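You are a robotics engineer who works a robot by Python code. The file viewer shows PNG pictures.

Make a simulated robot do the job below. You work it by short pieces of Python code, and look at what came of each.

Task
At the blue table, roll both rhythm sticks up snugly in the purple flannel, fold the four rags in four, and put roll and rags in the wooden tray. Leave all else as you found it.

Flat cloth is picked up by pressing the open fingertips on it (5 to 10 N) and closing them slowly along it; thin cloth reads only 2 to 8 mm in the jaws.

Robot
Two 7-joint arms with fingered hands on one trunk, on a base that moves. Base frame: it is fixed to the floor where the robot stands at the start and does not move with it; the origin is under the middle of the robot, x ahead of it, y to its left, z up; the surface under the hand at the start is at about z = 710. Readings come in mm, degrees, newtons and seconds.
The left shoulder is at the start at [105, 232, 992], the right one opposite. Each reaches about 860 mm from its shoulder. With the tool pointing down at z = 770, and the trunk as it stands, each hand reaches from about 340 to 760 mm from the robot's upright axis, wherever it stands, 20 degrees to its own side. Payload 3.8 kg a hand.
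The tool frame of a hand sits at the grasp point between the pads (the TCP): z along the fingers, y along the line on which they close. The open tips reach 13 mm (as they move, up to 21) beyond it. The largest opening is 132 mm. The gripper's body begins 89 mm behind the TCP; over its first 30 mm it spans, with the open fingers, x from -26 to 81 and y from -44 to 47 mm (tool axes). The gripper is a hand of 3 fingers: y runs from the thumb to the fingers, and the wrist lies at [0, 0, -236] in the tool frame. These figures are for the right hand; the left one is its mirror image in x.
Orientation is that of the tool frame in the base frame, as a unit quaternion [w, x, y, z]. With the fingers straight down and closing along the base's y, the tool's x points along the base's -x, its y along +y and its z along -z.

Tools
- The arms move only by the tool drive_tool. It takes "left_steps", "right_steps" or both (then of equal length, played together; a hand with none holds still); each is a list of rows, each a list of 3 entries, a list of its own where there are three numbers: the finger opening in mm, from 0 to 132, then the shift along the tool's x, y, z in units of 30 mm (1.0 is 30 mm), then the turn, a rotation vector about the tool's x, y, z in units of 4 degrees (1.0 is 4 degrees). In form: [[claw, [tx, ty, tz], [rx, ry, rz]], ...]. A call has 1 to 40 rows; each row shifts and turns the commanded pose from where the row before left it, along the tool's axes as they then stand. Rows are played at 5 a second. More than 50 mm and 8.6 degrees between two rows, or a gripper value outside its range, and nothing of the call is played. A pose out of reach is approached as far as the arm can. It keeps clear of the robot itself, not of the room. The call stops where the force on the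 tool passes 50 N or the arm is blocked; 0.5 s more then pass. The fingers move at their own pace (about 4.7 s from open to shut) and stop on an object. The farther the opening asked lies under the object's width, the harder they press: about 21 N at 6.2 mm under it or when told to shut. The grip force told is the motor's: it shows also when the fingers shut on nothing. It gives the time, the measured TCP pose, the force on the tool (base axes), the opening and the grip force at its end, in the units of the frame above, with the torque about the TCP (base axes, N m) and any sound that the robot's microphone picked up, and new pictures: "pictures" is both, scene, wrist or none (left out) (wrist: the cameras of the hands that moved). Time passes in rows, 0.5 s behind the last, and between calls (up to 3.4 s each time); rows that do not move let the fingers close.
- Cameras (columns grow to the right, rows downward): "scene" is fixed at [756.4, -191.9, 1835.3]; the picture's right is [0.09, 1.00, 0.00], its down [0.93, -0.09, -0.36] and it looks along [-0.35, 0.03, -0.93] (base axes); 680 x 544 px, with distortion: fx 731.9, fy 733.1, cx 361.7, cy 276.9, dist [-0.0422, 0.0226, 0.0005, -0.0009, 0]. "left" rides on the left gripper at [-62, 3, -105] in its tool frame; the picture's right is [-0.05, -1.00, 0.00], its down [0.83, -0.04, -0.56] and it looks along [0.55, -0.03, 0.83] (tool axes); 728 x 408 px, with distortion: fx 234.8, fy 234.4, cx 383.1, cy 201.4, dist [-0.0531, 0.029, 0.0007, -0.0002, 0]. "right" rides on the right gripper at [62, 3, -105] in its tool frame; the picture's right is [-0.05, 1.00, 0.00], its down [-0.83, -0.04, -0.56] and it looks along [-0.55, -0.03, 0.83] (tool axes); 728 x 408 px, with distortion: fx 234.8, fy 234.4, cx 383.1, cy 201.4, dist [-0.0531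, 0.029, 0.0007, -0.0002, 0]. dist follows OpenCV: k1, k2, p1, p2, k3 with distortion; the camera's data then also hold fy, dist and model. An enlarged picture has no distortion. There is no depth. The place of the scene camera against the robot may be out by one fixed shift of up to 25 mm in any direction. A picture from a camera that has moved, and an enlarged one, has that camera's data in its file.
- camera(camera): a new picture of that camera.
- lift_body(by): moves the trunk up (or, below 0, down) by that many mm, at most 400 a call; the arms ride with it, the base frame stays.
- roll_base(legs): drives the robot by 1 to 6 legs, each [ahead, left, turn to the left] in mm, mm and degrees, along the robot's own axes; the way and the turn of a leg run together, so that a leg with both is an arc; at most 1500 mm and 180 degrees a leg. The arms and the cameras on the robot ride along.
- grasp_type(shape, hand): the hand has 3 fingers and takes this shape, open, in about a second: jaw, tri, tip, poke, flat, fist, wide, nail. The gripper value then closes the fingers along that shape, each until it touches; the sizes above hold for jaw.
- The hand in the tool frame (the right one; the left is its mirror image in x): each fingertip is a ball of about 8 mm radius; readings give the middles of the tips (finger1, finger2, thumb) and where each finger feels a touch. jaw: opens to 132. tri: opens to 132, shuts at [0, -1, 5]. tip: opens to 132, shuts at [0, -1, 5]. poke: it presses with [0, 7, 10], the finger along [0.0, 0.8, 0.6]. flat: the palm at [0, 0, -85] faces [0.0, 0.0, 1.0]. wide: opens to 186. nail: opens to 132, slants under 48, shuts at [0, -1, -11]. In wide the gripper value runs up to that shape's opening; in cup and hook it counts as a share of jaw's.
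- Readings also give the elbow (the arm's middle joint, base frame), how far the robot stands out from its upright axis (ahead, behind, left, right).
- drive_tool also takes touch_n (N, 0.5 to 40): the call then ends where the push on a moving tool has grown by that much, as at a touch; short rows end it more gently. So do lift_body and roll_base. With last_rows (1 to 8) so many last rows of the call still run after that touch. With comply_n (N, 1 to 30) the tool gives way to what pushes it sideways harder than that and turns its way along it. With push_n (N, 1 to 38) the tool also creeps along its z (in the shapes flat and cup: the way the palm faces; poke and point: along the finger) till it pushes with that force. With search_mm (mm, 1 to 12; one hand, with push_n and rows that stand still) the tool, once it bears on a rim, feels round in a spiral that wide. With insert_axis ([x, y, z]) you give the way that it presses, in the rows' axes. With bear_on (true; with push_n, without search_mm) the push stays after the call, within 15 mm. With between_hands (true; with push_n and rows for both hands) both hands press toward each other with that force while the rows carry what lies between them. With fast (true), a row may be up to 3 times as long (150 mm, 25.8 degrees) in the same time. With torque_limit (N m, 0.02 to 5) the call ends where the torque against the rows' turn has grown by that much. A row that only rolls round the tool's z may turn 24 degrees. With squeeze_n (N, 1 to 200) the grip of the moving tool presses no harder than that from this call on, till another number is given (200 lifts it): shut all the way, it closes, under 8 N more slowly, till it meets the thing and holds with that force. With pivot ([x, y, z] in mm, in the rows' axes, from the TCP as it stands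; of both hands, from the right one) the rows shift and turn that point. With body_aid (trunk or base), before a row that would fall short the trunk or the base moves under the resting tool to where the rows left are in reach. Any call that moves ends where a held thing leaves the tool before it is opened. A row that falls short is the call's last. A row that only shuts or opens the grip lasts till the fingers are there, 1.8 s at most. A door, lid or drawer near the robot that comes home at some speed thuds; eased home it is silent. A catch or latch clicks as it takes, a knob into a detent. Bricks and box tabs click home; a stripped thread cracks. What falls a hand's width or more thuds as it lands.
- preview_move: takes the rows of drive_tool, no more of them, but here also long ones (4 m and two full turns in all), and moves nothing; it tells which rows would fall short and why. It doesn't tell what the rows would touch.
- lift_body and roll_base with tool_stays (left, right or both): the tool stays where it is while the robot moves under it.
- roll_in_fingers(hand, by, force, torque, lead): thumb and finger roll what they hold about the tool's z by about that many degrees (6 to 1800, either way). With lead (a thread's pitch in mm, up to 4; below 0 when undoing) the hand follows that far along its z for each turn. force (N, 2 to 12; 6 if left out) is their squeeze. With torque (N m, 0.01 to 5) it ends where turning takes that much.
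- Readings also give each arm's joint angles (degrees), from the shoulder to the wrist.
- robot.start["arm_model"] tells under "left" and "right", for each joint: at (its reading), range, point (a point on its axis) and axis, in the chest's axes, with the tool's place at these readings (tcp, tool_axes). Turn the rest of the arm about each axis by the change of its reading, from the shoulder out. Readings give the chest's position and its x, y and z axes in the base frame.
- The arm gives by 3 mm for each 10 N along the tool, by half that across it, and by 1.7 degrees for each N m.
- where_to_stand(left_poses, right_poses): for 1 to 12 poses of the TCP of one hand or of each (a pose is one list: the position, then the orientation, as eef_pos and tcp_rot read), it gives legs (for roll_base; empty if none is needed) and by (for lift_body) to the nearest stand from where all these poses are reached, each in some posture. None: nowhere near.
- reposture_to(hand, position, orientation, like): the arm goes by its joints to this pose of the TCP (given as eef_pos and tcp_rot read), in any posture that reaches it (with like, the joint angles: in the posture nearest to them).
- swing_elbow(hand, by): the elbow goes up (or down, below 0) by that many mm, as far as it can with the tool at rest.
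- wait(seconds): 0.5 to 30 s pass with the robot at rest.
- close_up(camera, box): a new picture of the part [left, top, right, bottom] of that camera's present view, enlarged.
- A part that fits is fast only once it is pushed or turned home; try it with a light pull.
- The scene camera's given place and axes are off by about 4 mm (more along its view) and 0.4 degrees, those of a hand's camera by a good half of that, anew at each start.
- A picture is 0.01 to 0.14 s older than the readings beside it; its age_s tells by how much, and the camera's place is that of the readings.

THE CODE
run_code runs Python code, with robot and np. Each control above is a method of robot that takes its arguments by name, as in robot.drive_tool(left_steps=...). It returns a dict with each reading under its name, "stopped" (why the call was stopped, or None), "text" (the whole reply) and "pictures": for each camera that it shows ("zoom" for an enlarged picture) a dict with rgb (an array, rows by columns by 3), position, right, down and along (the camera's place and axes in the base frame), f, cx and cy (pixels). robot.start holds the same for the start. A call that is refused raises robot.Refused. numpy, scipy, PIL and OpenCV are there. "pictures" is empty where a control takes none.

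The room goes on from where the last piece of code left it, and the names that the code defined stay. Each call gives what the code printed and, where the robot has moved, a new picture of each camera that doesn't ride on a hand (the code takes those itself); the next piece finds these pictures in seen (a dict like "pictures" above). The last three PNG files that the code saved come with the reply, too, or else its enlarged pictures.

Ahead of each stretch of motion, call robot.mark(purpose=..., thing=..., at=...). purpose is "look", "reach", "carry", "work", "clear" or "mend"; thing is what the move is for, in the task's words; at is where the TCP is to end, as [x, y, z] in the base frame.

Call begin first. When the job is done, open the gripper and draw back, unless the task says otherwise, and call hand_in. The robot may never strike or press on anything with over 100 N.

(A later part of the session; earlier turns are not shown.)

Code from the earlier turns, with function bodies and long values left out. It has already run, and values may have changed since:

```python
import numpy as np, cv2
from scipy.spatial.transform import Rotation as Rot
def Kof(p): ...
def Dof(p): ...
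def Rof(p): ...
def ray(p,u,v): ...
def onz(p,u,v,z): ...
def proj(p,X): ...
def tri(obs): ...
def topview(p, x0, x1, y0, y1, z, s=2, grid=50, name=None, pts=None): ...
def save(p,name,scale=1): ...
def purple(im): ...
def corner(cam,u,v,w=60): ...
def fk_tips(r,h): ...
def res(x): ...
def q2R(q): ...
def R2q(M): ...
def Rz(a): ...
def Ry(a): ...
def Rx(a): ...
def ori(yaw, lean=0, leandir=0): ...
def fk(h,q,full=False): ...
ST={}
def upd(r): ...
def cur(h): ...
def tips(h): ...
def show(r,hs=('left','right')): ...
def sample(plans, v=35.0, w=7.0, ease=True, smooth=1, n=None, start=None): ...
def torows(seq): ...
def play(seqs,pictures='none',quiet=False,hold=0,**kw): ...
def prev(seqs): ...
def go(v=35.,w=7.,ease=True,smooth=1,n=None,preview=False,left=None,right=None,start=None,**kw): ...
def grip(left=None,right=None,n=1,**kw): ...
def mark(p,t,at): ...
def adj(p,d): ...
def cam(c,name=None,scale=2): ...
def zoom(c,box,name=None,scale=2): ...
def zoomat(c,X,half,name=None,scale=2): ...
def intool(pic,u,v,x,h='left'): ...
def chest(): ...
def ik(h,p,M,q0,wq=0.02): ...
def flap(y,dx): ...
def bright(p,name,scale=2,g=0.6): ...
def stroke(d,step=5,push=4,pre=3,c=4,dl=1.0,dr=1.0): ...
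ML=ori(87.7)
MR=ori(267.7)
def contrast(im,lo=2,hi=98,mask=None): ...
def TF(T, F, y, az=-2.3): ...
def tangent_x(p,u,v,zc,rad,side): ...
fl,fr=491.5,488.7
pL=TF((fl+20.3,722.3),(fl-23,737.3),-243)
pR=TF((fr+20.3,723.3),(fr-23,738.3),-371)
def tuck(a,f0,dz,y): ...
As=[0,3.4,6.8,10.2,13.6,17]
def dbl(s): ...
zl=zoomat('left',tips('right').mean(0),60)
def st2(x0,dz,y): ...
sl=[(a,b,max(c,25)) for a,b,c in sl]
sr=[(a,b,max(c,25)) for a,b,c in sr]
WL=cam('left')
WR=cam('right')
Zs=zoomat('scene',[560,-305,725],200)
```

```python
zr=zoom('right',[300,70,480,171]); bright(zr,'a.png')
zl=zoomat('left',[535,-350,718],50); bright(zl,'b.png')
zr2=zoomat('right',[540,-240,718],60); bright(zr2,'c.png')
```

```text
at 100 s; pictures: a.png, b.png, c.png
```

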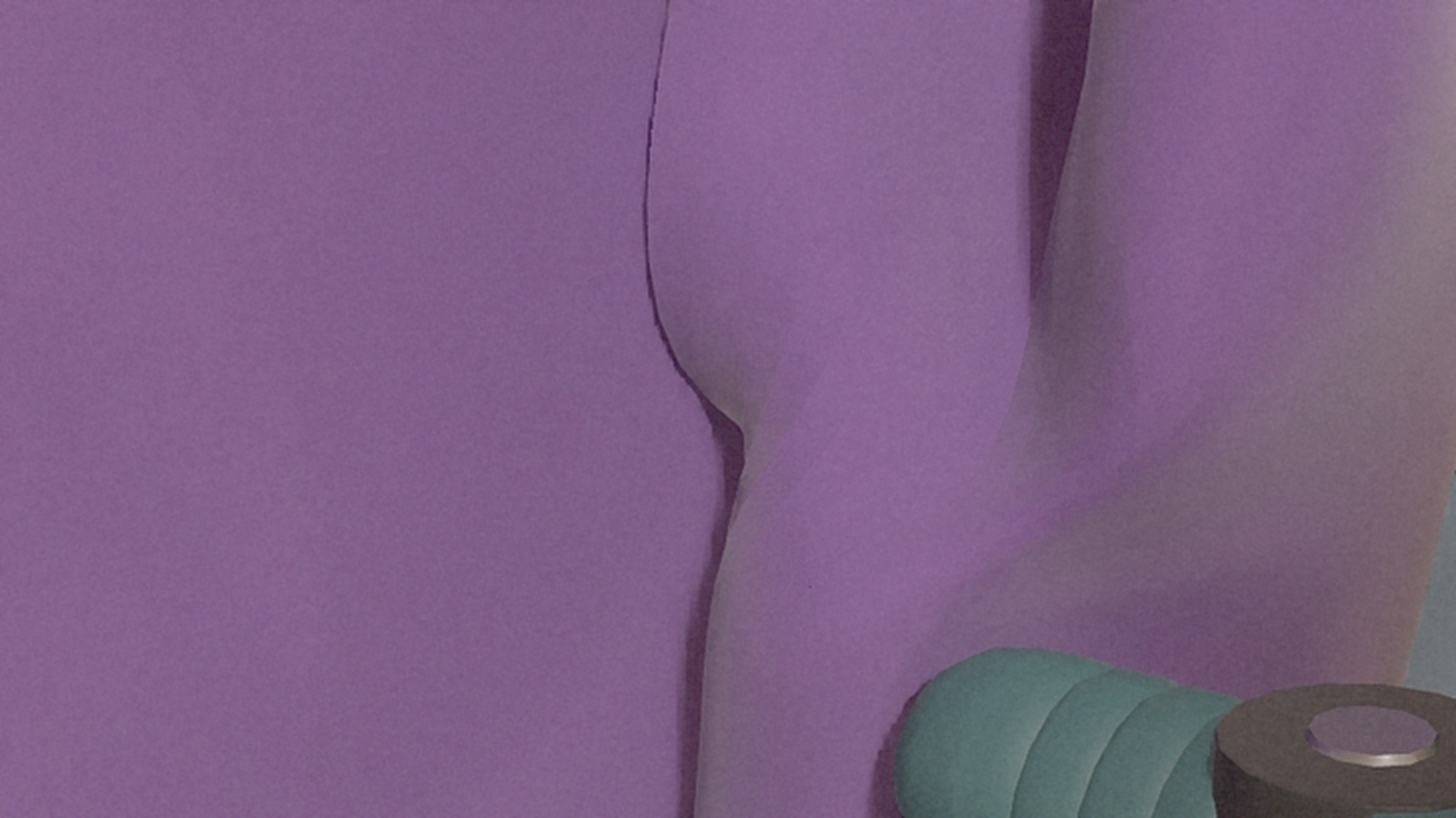

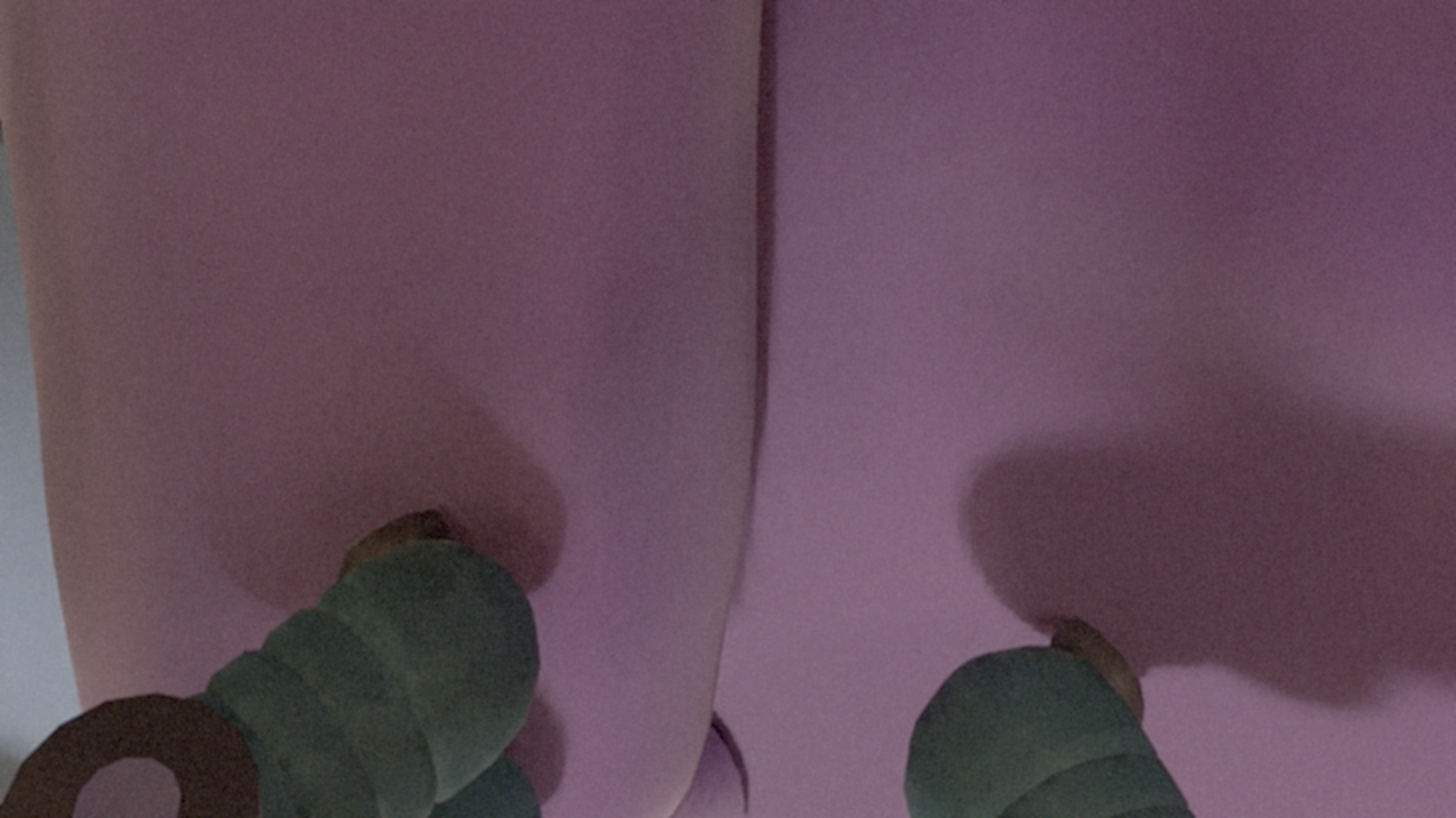

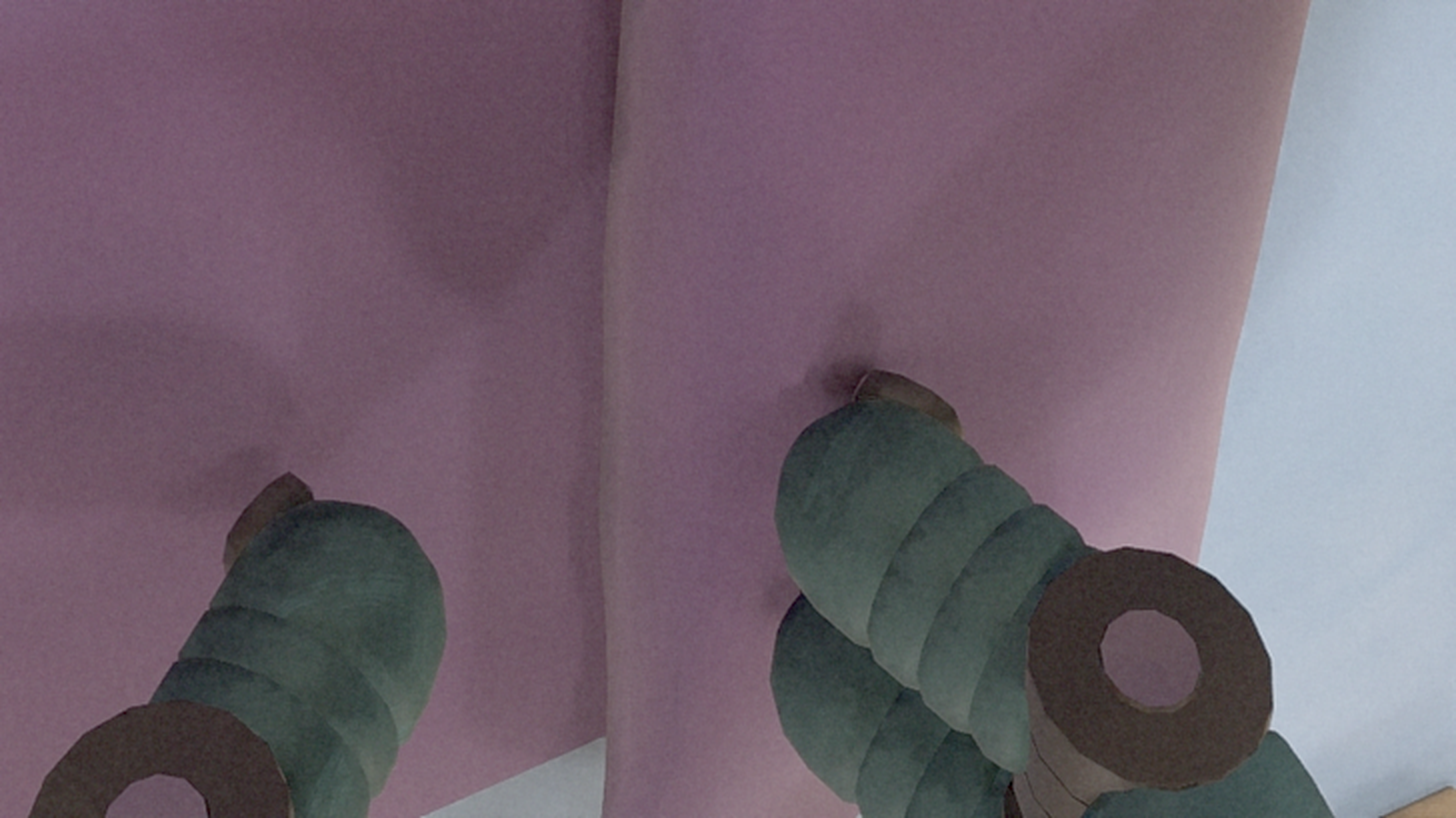

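```python
mark('work','roll of flannel and sticks',[529,-243,726])
L_=[([558,-246,748],ori(177.7,22,178),4,10),([575,-246,750],ori(130,8,178),4),([574,-245,738],ML,4),([569,-245,725.8],ML,4,7),([529,-243.5,725.8],ML,4,7)]
R_=[([555,-374,749],ori(177.7,22,178),4,10),([573,-374,751],ori(225,8,178),4),([573,-374,739],MR,4),([568,-374,727],MR,4,7),([528,-372.5,727],MR,4,7)]
r=go(left=L_,right=R_,v=16,w=8.3,squeeze_n=7)
Zs=zoomat('scene',[560,-305,725],200); topview(Zs,440,710,-480,-140,722,4,grid=20,name='c.png')
WL=cam('left'); WR=cam('right'); bright(WL,'a.png'); bright(WR,'b.png')
```

```text
t 104.6 stopped: None
  left [ 529.  -243.   726.2] yaw 87.7 z [ 0. -0. -1.] F [0.5, 0.0, 0.1] gap 4.1 gf 0.0 q [123, 48, -86, 100, -86, 80, -14]
  right [ 527.8 -372.7  726.5] yaw -92.4 z [-0.  0. -1.] F [0.1, -0.2, -0.1] gap 4.6 gf 0.0 q [116, 56, -79, 105, -89, 84, -12]
  | left joints allow a turn about the tool's z of: [150.0, -180.0]
  | right joints allow a turn about the tool's z of: [180.0, -160.0]
at 105 s; pictures: scene, c.png, a.png, b.png
```

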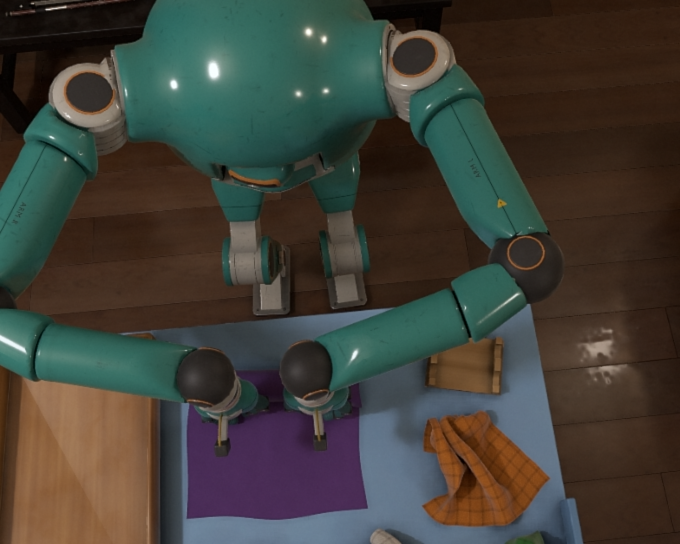

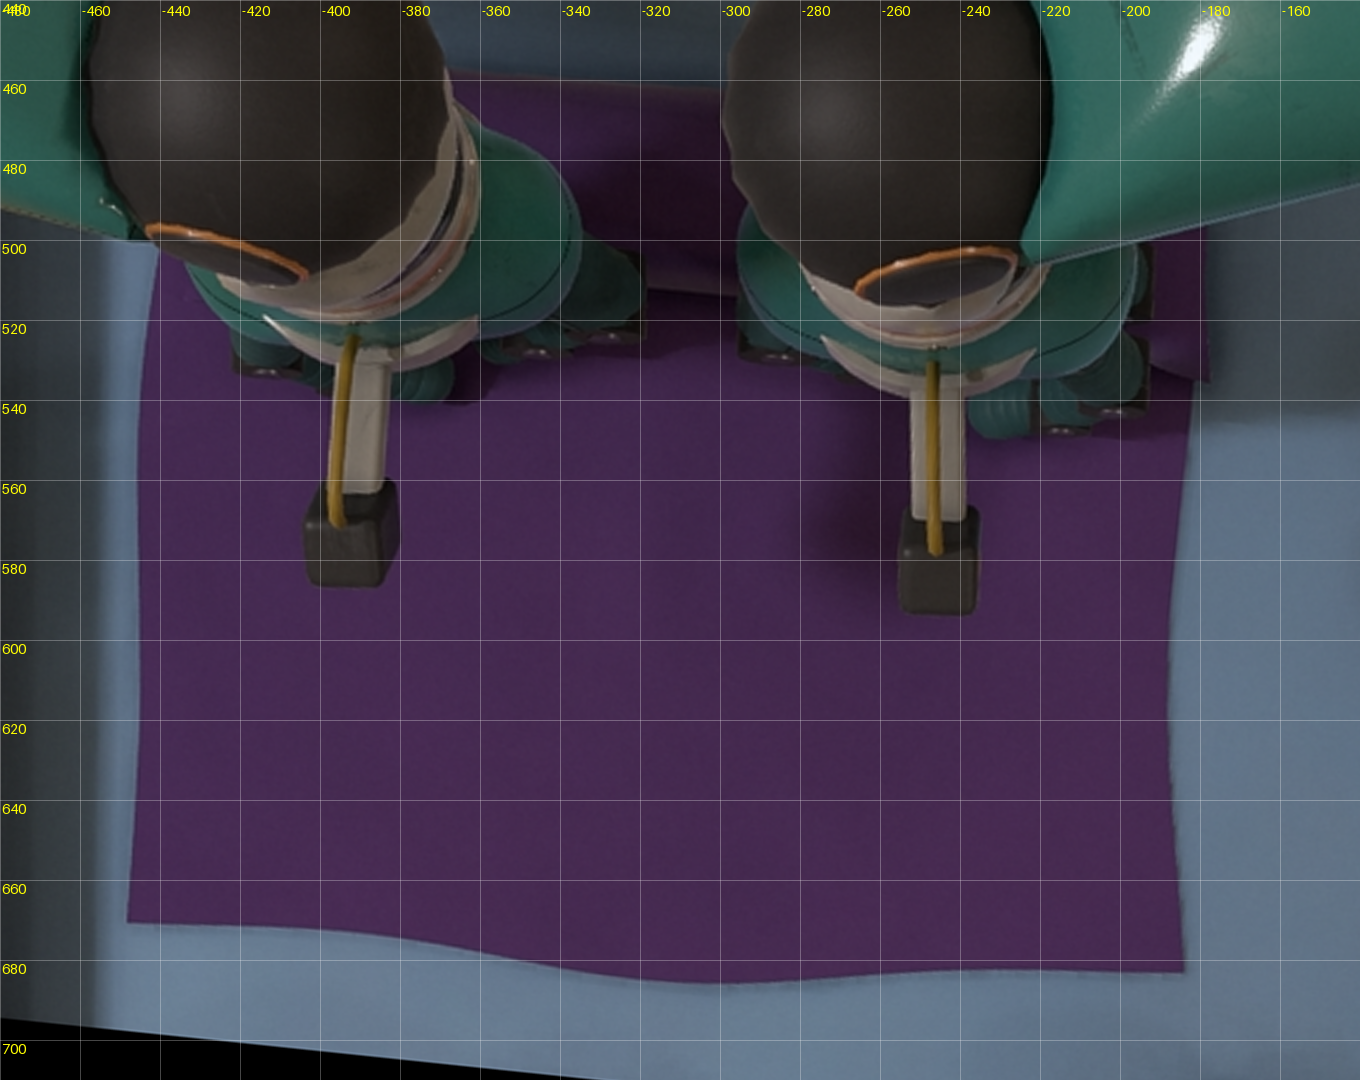

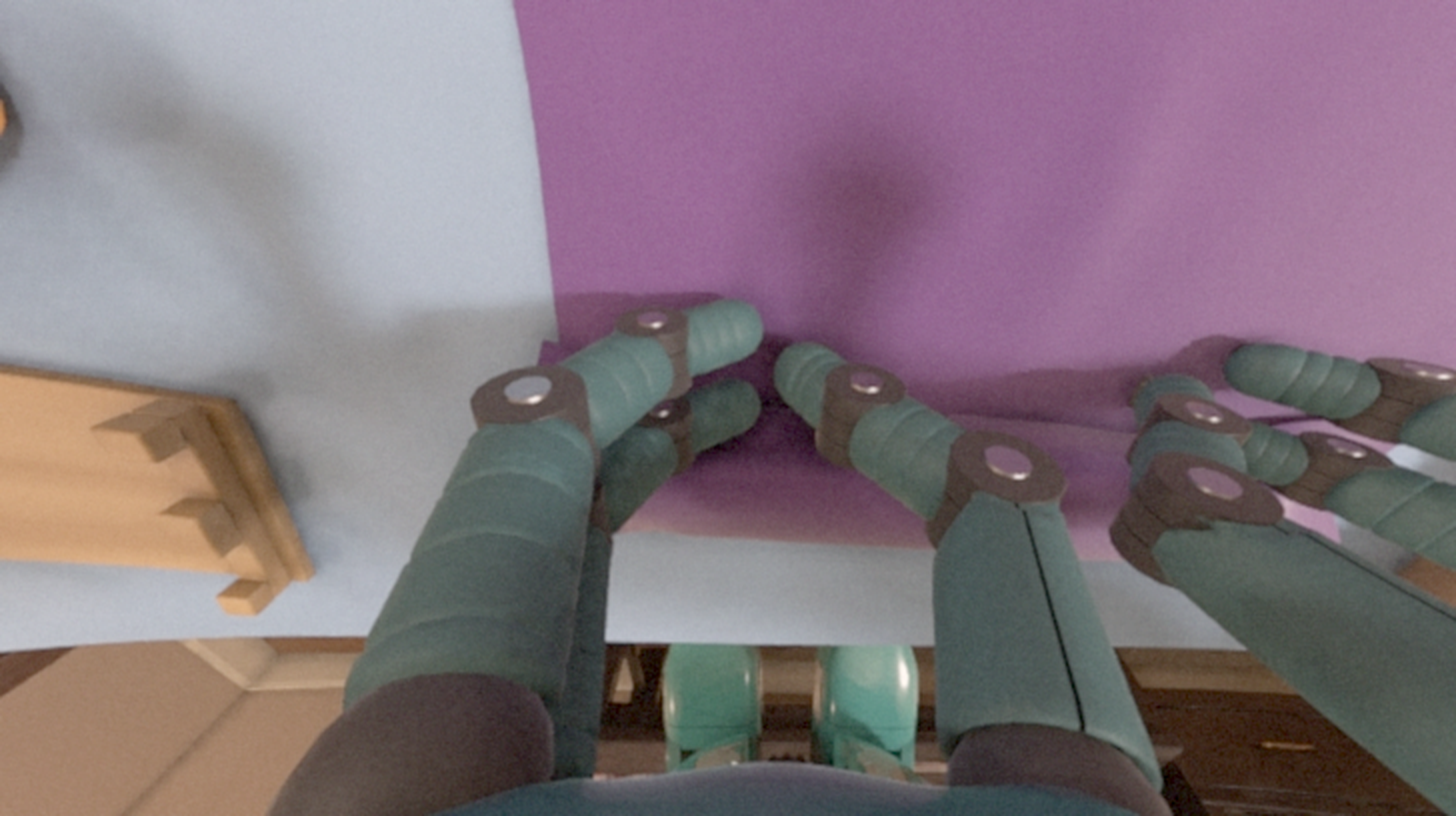

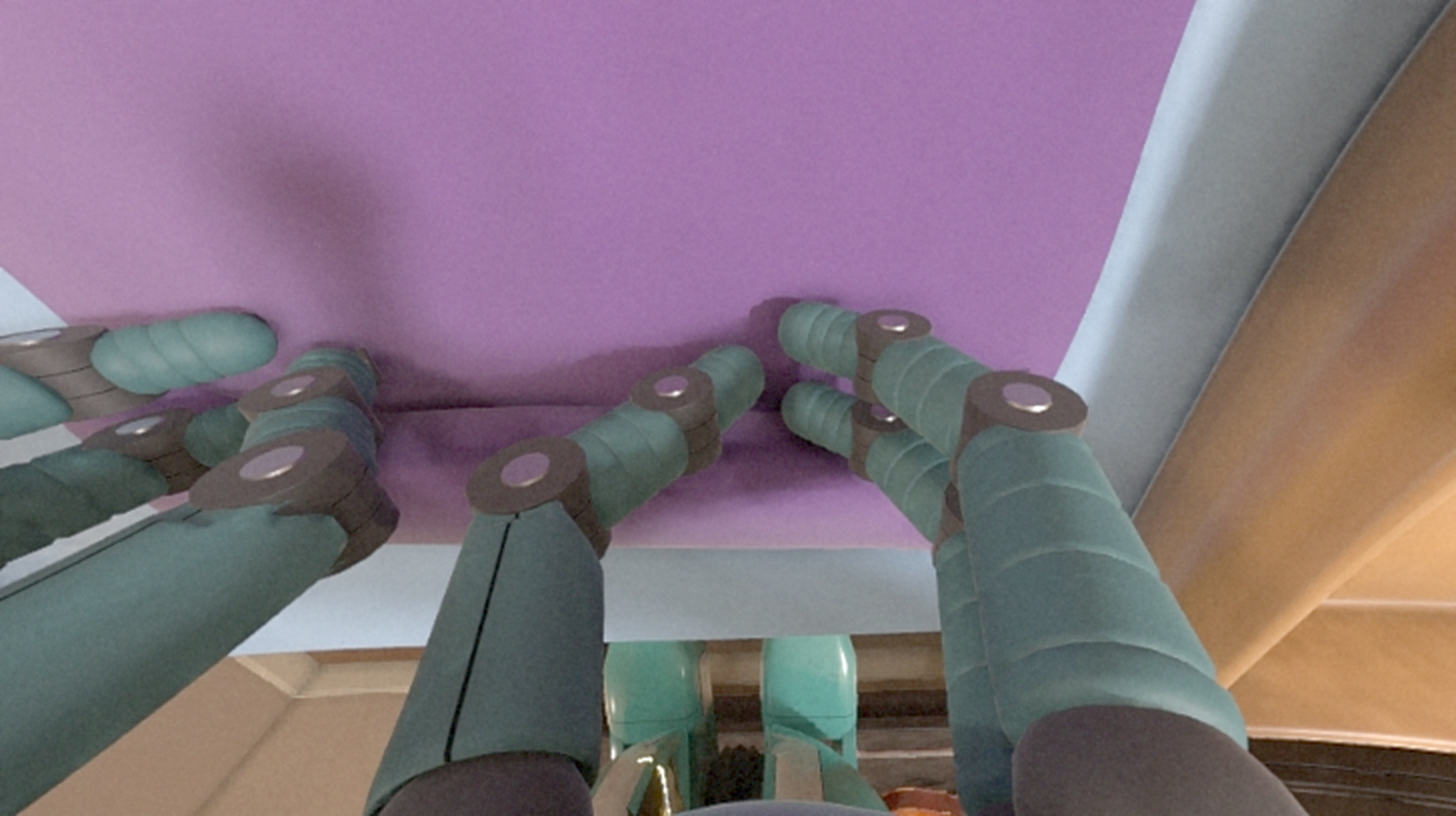

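```python
mark('work','roll of flannel and sticks',[551,-245,747])
r=go(left=[([534,-243,738],ML,4,12),([528,-243,755],ML,4),([470,-241,755],ML,4),([468,-241,747],ML,4,8)],
     right=[([533,-372.7,739],MR,4,12),([527,-372.5,756],MR,4),([469,-370,756],MR,4),([467,-370,748],MR,4,8)],v=22,quiet=True)
r=stroke(82,step=6,push=3.5,pre=2)
Zs=zoomat('scene',[560,-305,725],200); topview(Zs,440,710,-480,-140,722,4,grid=20,name='c.png')
WL=cam('left'); WR=cam('right'); bright(WL,'a.png'); bright(WR,'b.png')
```

```text
t 110.0 stopped: None
  left [ 550.4 -243.9  744.1] yaw 87.7 z [ 0.  0. -1.] F [0.2, -0.3, 2.3] gap 4.0 gf 0.1 q [123, 47, -84, 95, -85, 83, -18]
  right [ 549.6 -373.4  746. ] yaw -92.4 z [-0.01 -0.   -1.  ] F [-0.3, -0.8, 2.8] gap 5.0 gf 0.2 q [117, 55, -76, 100, -88, 87, -16]
  | left joints allow a turn about the tool's z of: [150.0, -190.0]
  | right joints allow a turn about the tool's z of: [190.0, -150.0]
at 110 s; pictures: scene, c.png, a.png, b.png
```

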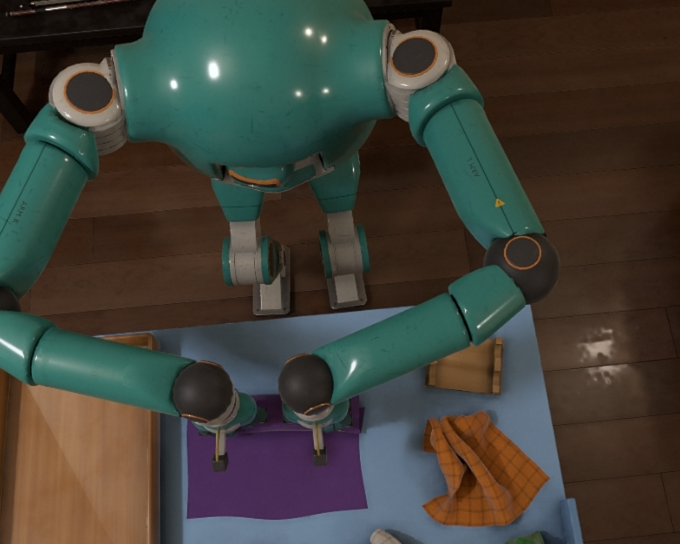

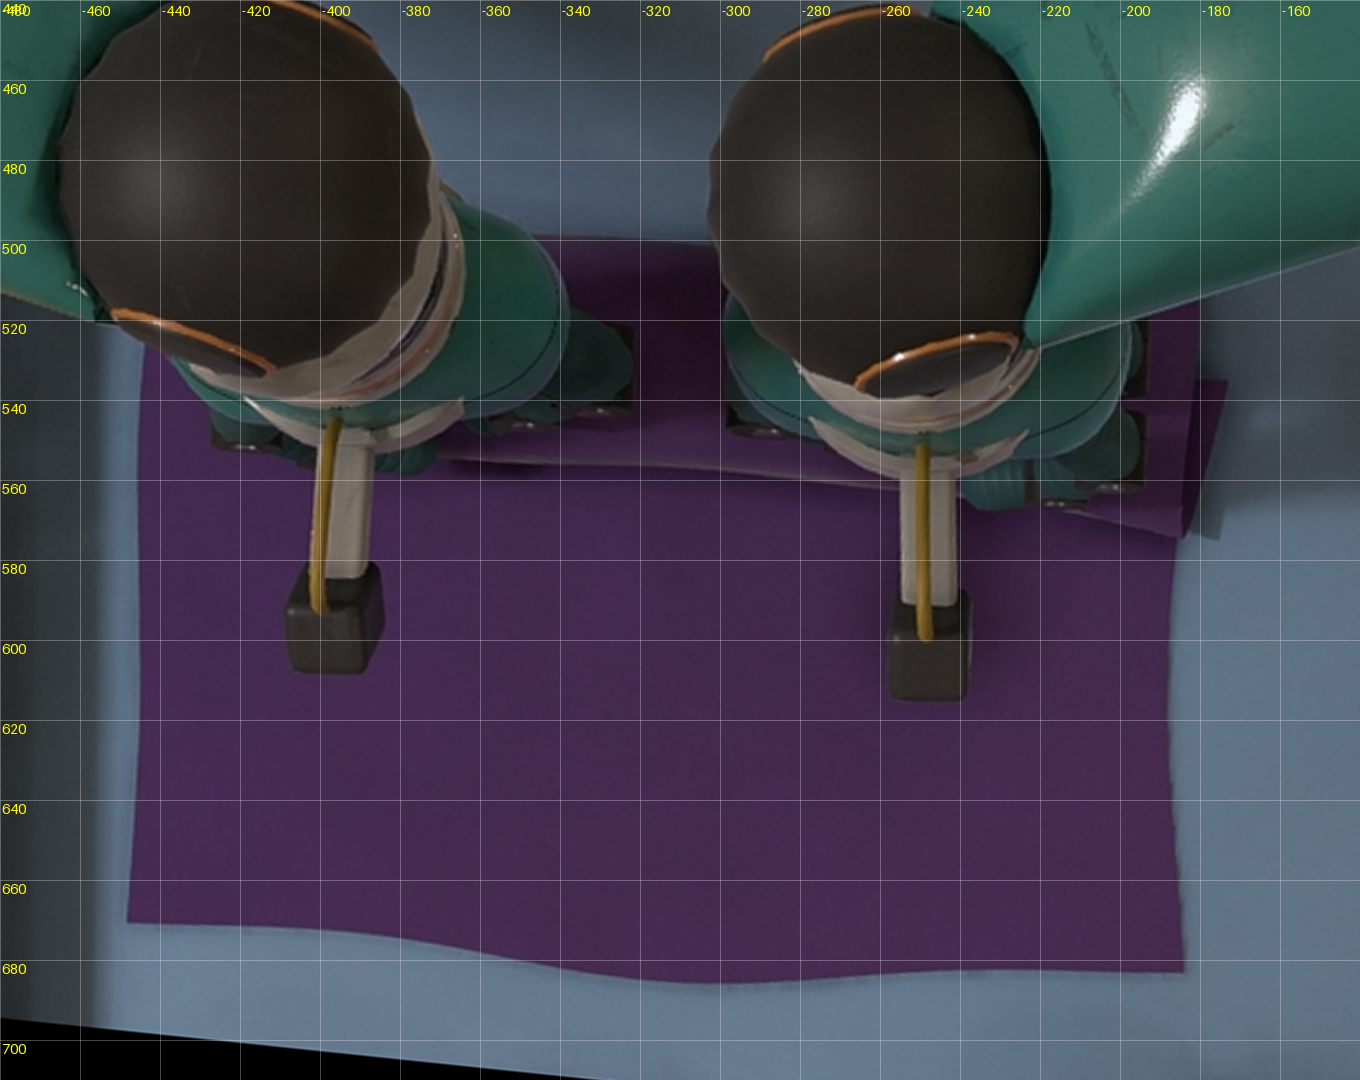

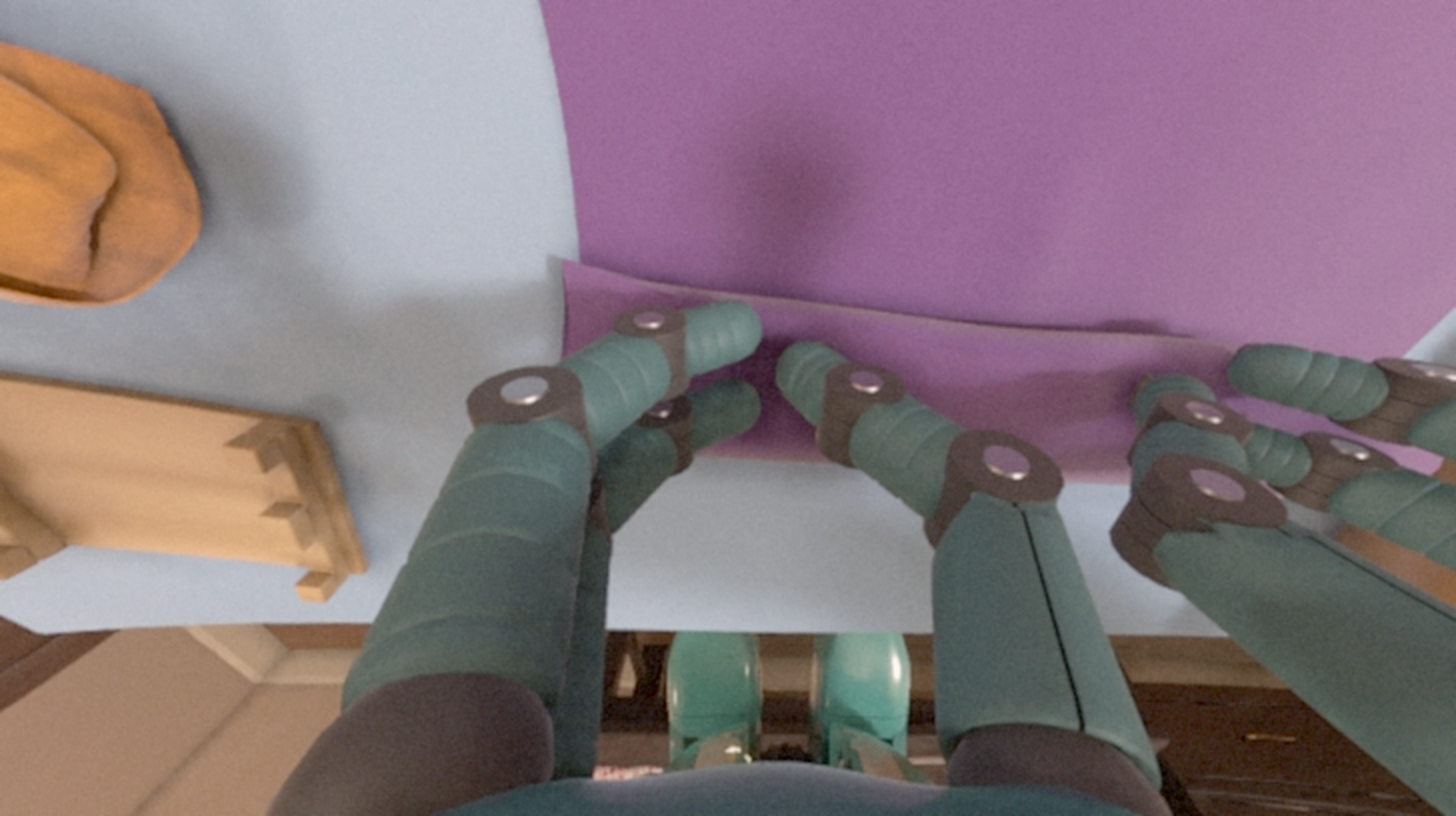

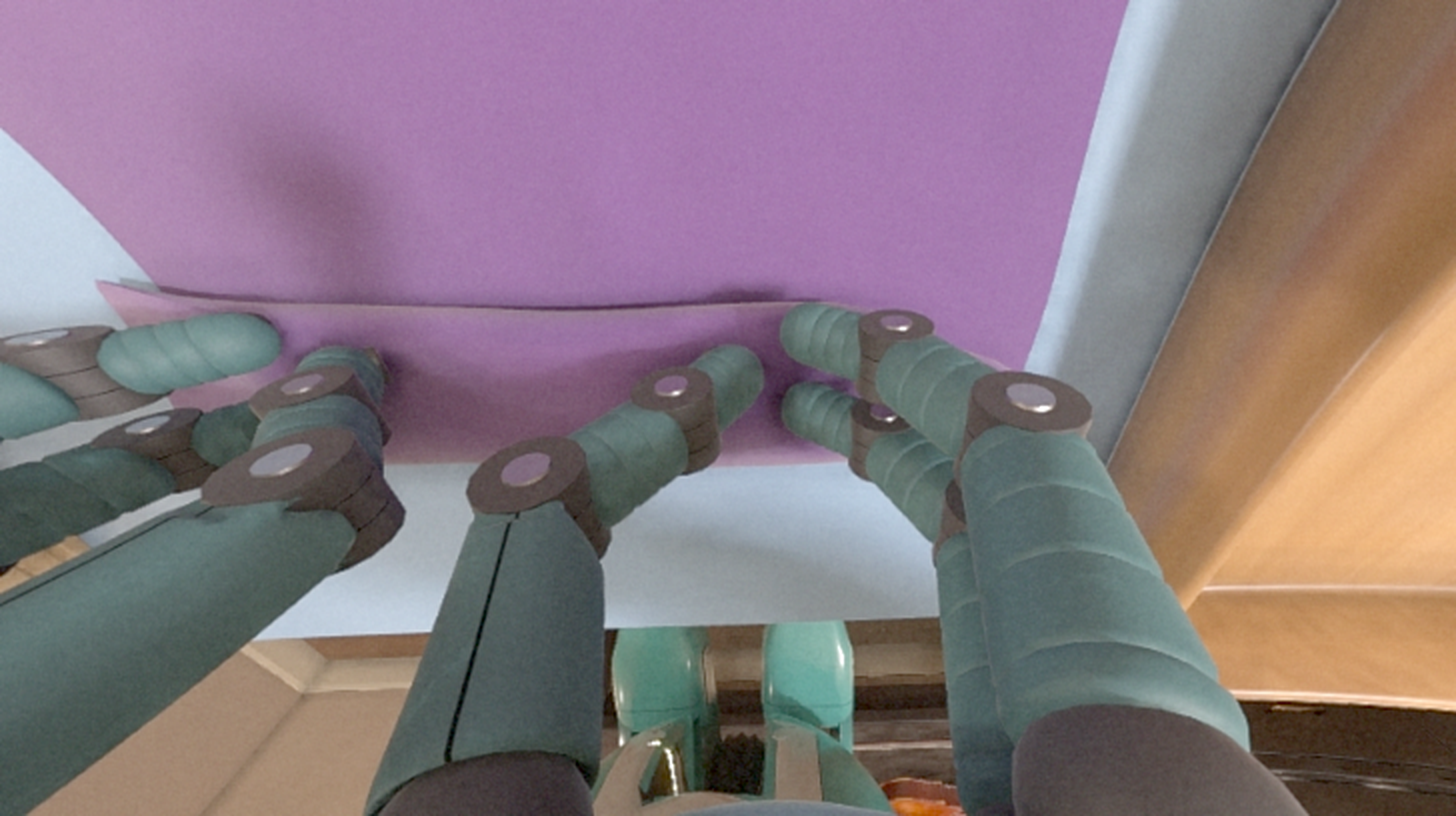

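```python
def restroke(xl,xr,d,zl,zr,dl=1,dr=1):
    pl,pr=cur('left')[0],cur('right')[0]
    yl_=-244-(xl-530)*0.04; yr_=-373-(xr-530)*0.04
    mark('work','roll of flannel and sticks',[xl+d,yl_-3,zl])
    go(left=[(pl+[-2,0,11],ML,4,10),([xl+2,yl_,zl+10],ML,4),([xl,yl_,zl+1.5],ML,4,9)],right=[(pr+[-2,0,11],MR,4,10),([xr+2,yr_,zr+10],MR,4),([xr,yr_,zr+1.5],MR,4,9)],v=20,quiet=True)
    return stroke(d,step=7.2,push=3.5,pre=2,dl=dl,dr=dr)
r=restroke(515,513.5,72,745.5,747)
Zs=zoomat('scene',[600,-305,725],200); topview(Zs,480,730,-480,-140,722,3,grid=20,name='a.png')
if not r['stopped'] and cur('left')[0][2]>742 and cur('right')[0][2]>743:
    r=restroke(551,549.5,72,746.5,748)
Zs=zoomat('scene',[620,-305,725],200); topview(Zs,480,730,-480,-140,722,4,grid=20,name='c.png')
WL=cam('left'); bright(WL,'b.png',1.5)
```

```text
t 114.3 stopped: None
  left [ 586.5 -247.2  743.9] yaw 87.7 z [-0. -0. -1.] F [-0.2, -0.8, 3.9] gap 5.2 gf 0.1 q [123, 44, -83, 85, -85, 84, -25]
  right [ 585.2 -375.2  746. ] yaw -92.5 z [ 0. -0. -1.] F [-0.7, -0.7, 2.5] gap 4.1 gf 0.0 q [116, 52, -76, 91, -89, 88, -23]
  | left joints allow a turn about the tool's z of: [140.0, -200.0]
  | right joints allow a turn about the tool's z of: [190.0, -150.0]
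t 118.4 stopped: None
  left [ 623.  -247.7  743.4] yaw 87.7 z [-0. -0. -1.] F [0.2, -0.5, 2.3] gap 4.1 gf 0.0 q [122, 40, -82, 74, -85, 85, -32]
  right [ 621.5 -376.5  745.8] yaw -92.1 z [ 0. -0. -1.] F [-0.6, -1.4, 3.8] gap 3.8 gf 0.1 q [117, 49, -75, 81, -89, 89, -30]
  | left_touch: [-, [14.5, 7.9, 14.0], -]
  | left joints allow a turn about the tool's z of: [140.0, -200.0]
  | right joints allow a turn about the tool's z of: [200.0, -140.0]
at 119 s; pictures: scene, a.png, c.png, b.png
```

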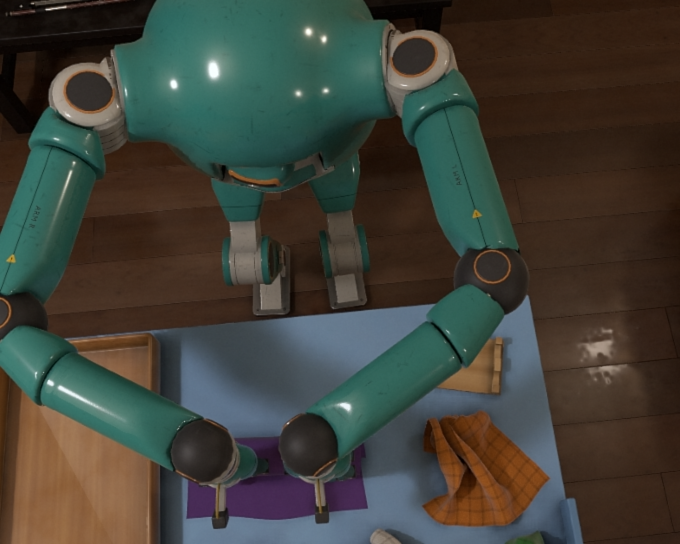

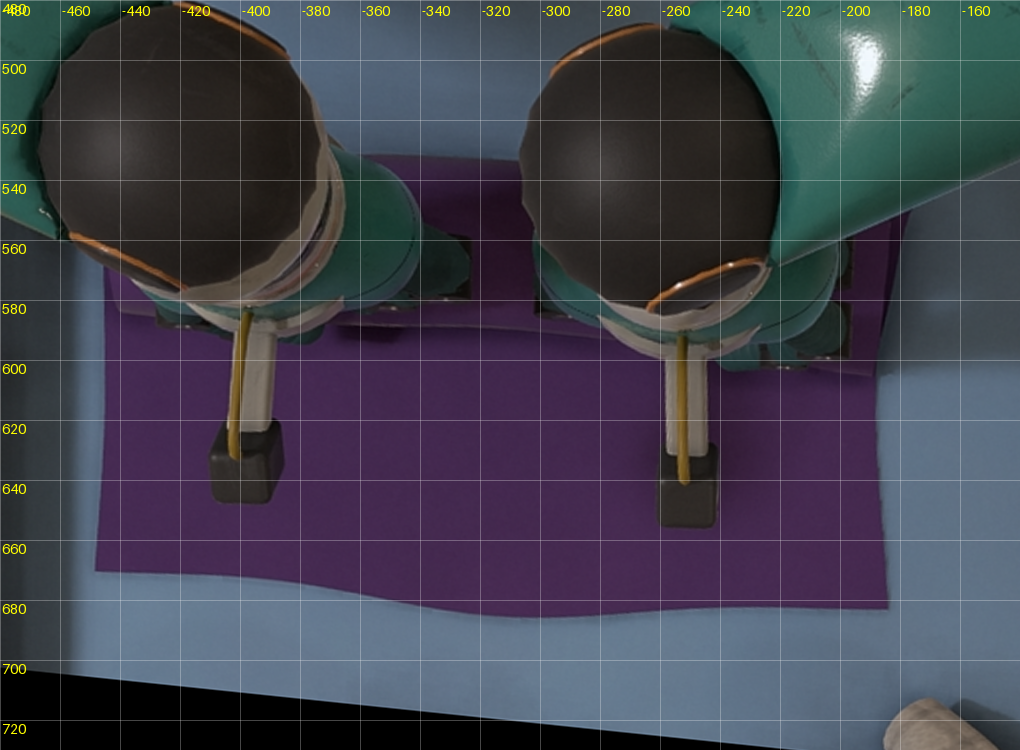

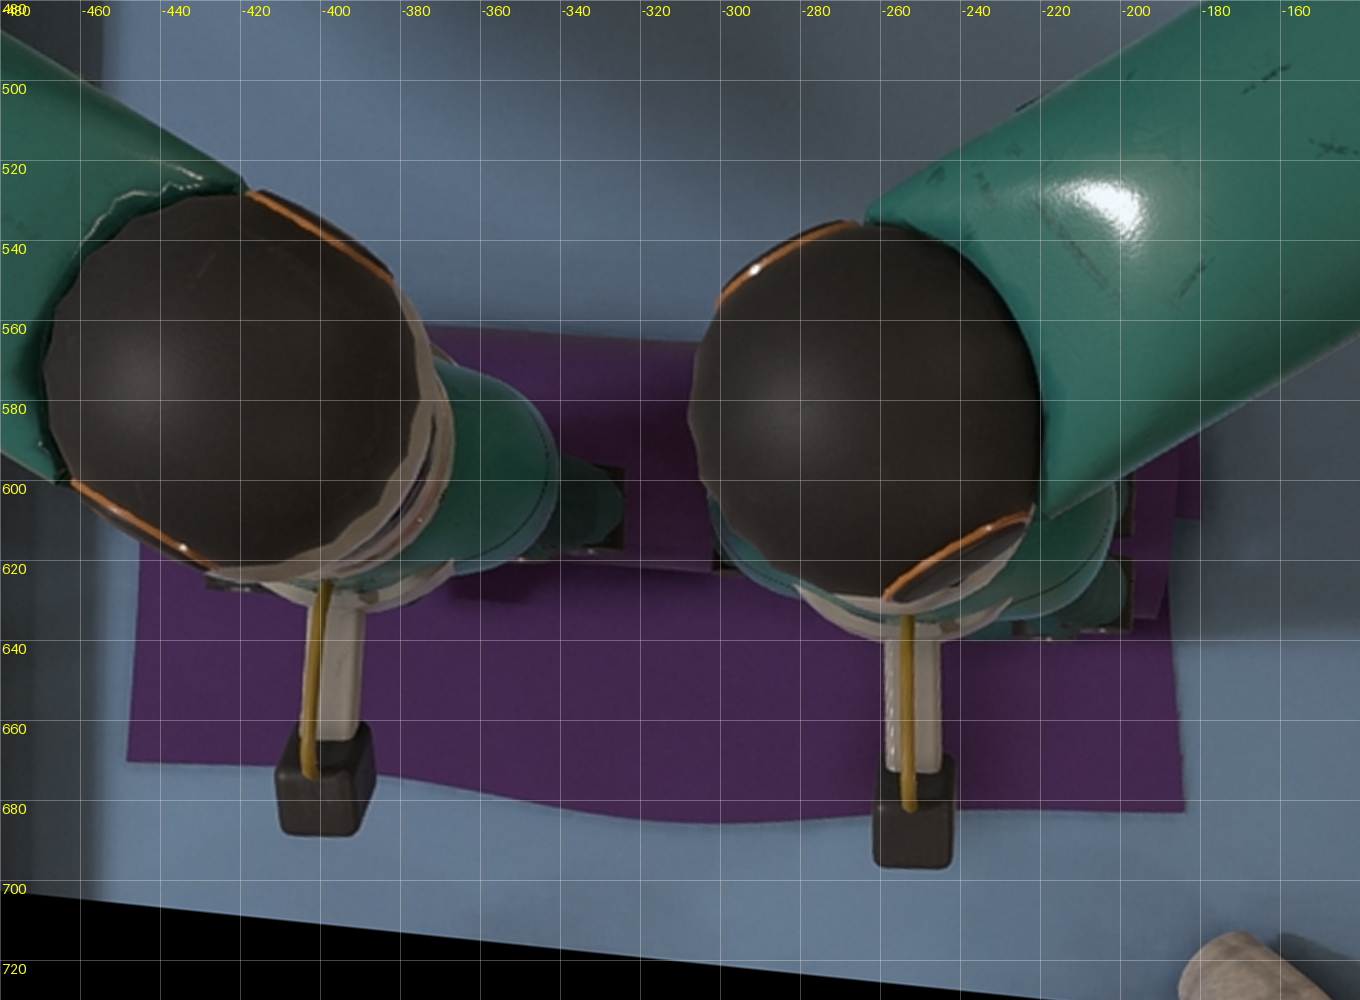

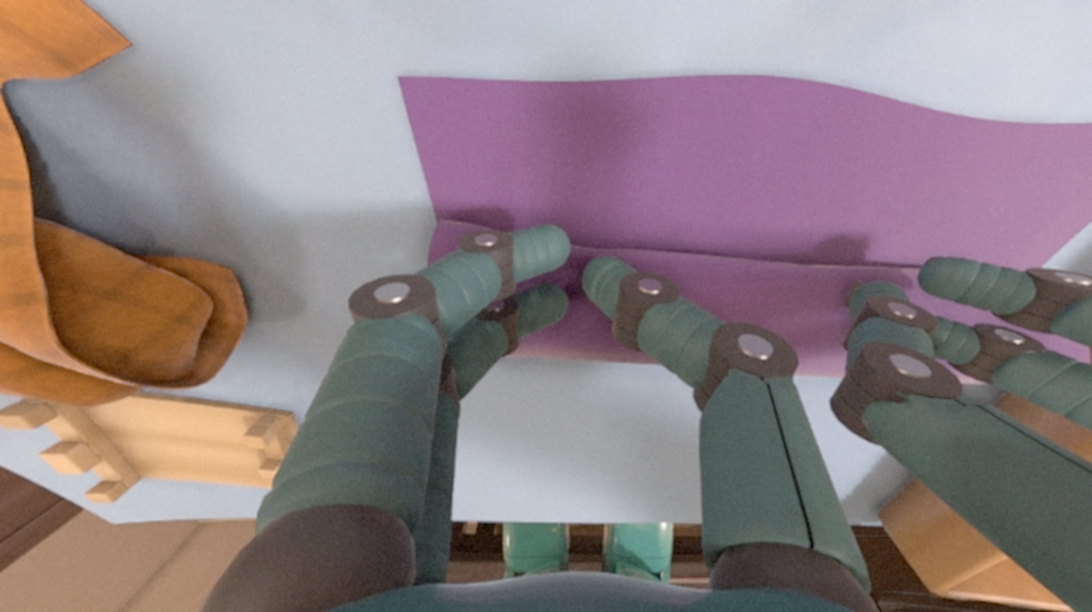

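```python
r=restroke(580,578,76,744.5,746.5)
if not r['stopped'] and cur('left')[0][2]>741 and cur('right')[0][2]>742:
    r=restroke(615,613,76,744.5,746.5)
Zs=zoomat('scene',[660,-305,725],200); topview(Zs,540,770,-480,-140,722,4,grid=20,name='c.png')
WL=cam('left'); bright(WL,'a.png',1.5); WR=cam('right'); bright(WR,'b.png',1.5)
```

```text
t 124.2 stopped: None
  left [ 656.2 -248.6  744.3] yaw 87.7 z [ 0.    0.01 -1.  ] F [-0.2, 0.3, 2.6] gap 3.7 gf 0.1 q [123, 35, -81, 61, -86, 87, -40]
  right [ 654.3 -377.4  746.4] yaw -92.1 z [ 0. -0. -1.] F [-0.3, -0.9, 2.0] gap 3.7 gf 0.0 q [117, 45, -74, 70, -90, 90, -37]
  | left joints allow a turn about the tool's z of: [130.0, -210.0]
  | right joints allow a turn about the tool's z of: [210.0, -130.0]
t 128.7 stopped: None
  left [ 690.1 -250.8  745. ] yaw 87.7 z [-0. -0. -1.] F [0.2, -0.2, 3.7] gap 4.7 gf 0.0 q [123, 28, -81, 45, -86, 88, -50]
  right [ 688.6 -380.3  746.5] yaw -92.6 z [ 0. -0. -1.] F [-1.0, -0.4, 3.3] gap 2.2 gf 0.4 q [119, 39, -74, 56, -90, 90, -45]
  | left joints allow a turn about the tool's z of: [120.0, -220.0]
  | right joints allow a turn about the tool's z of: [210.0, -120.0]
at 129 s; pictures: scene, c.png, a.png, b.png
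```

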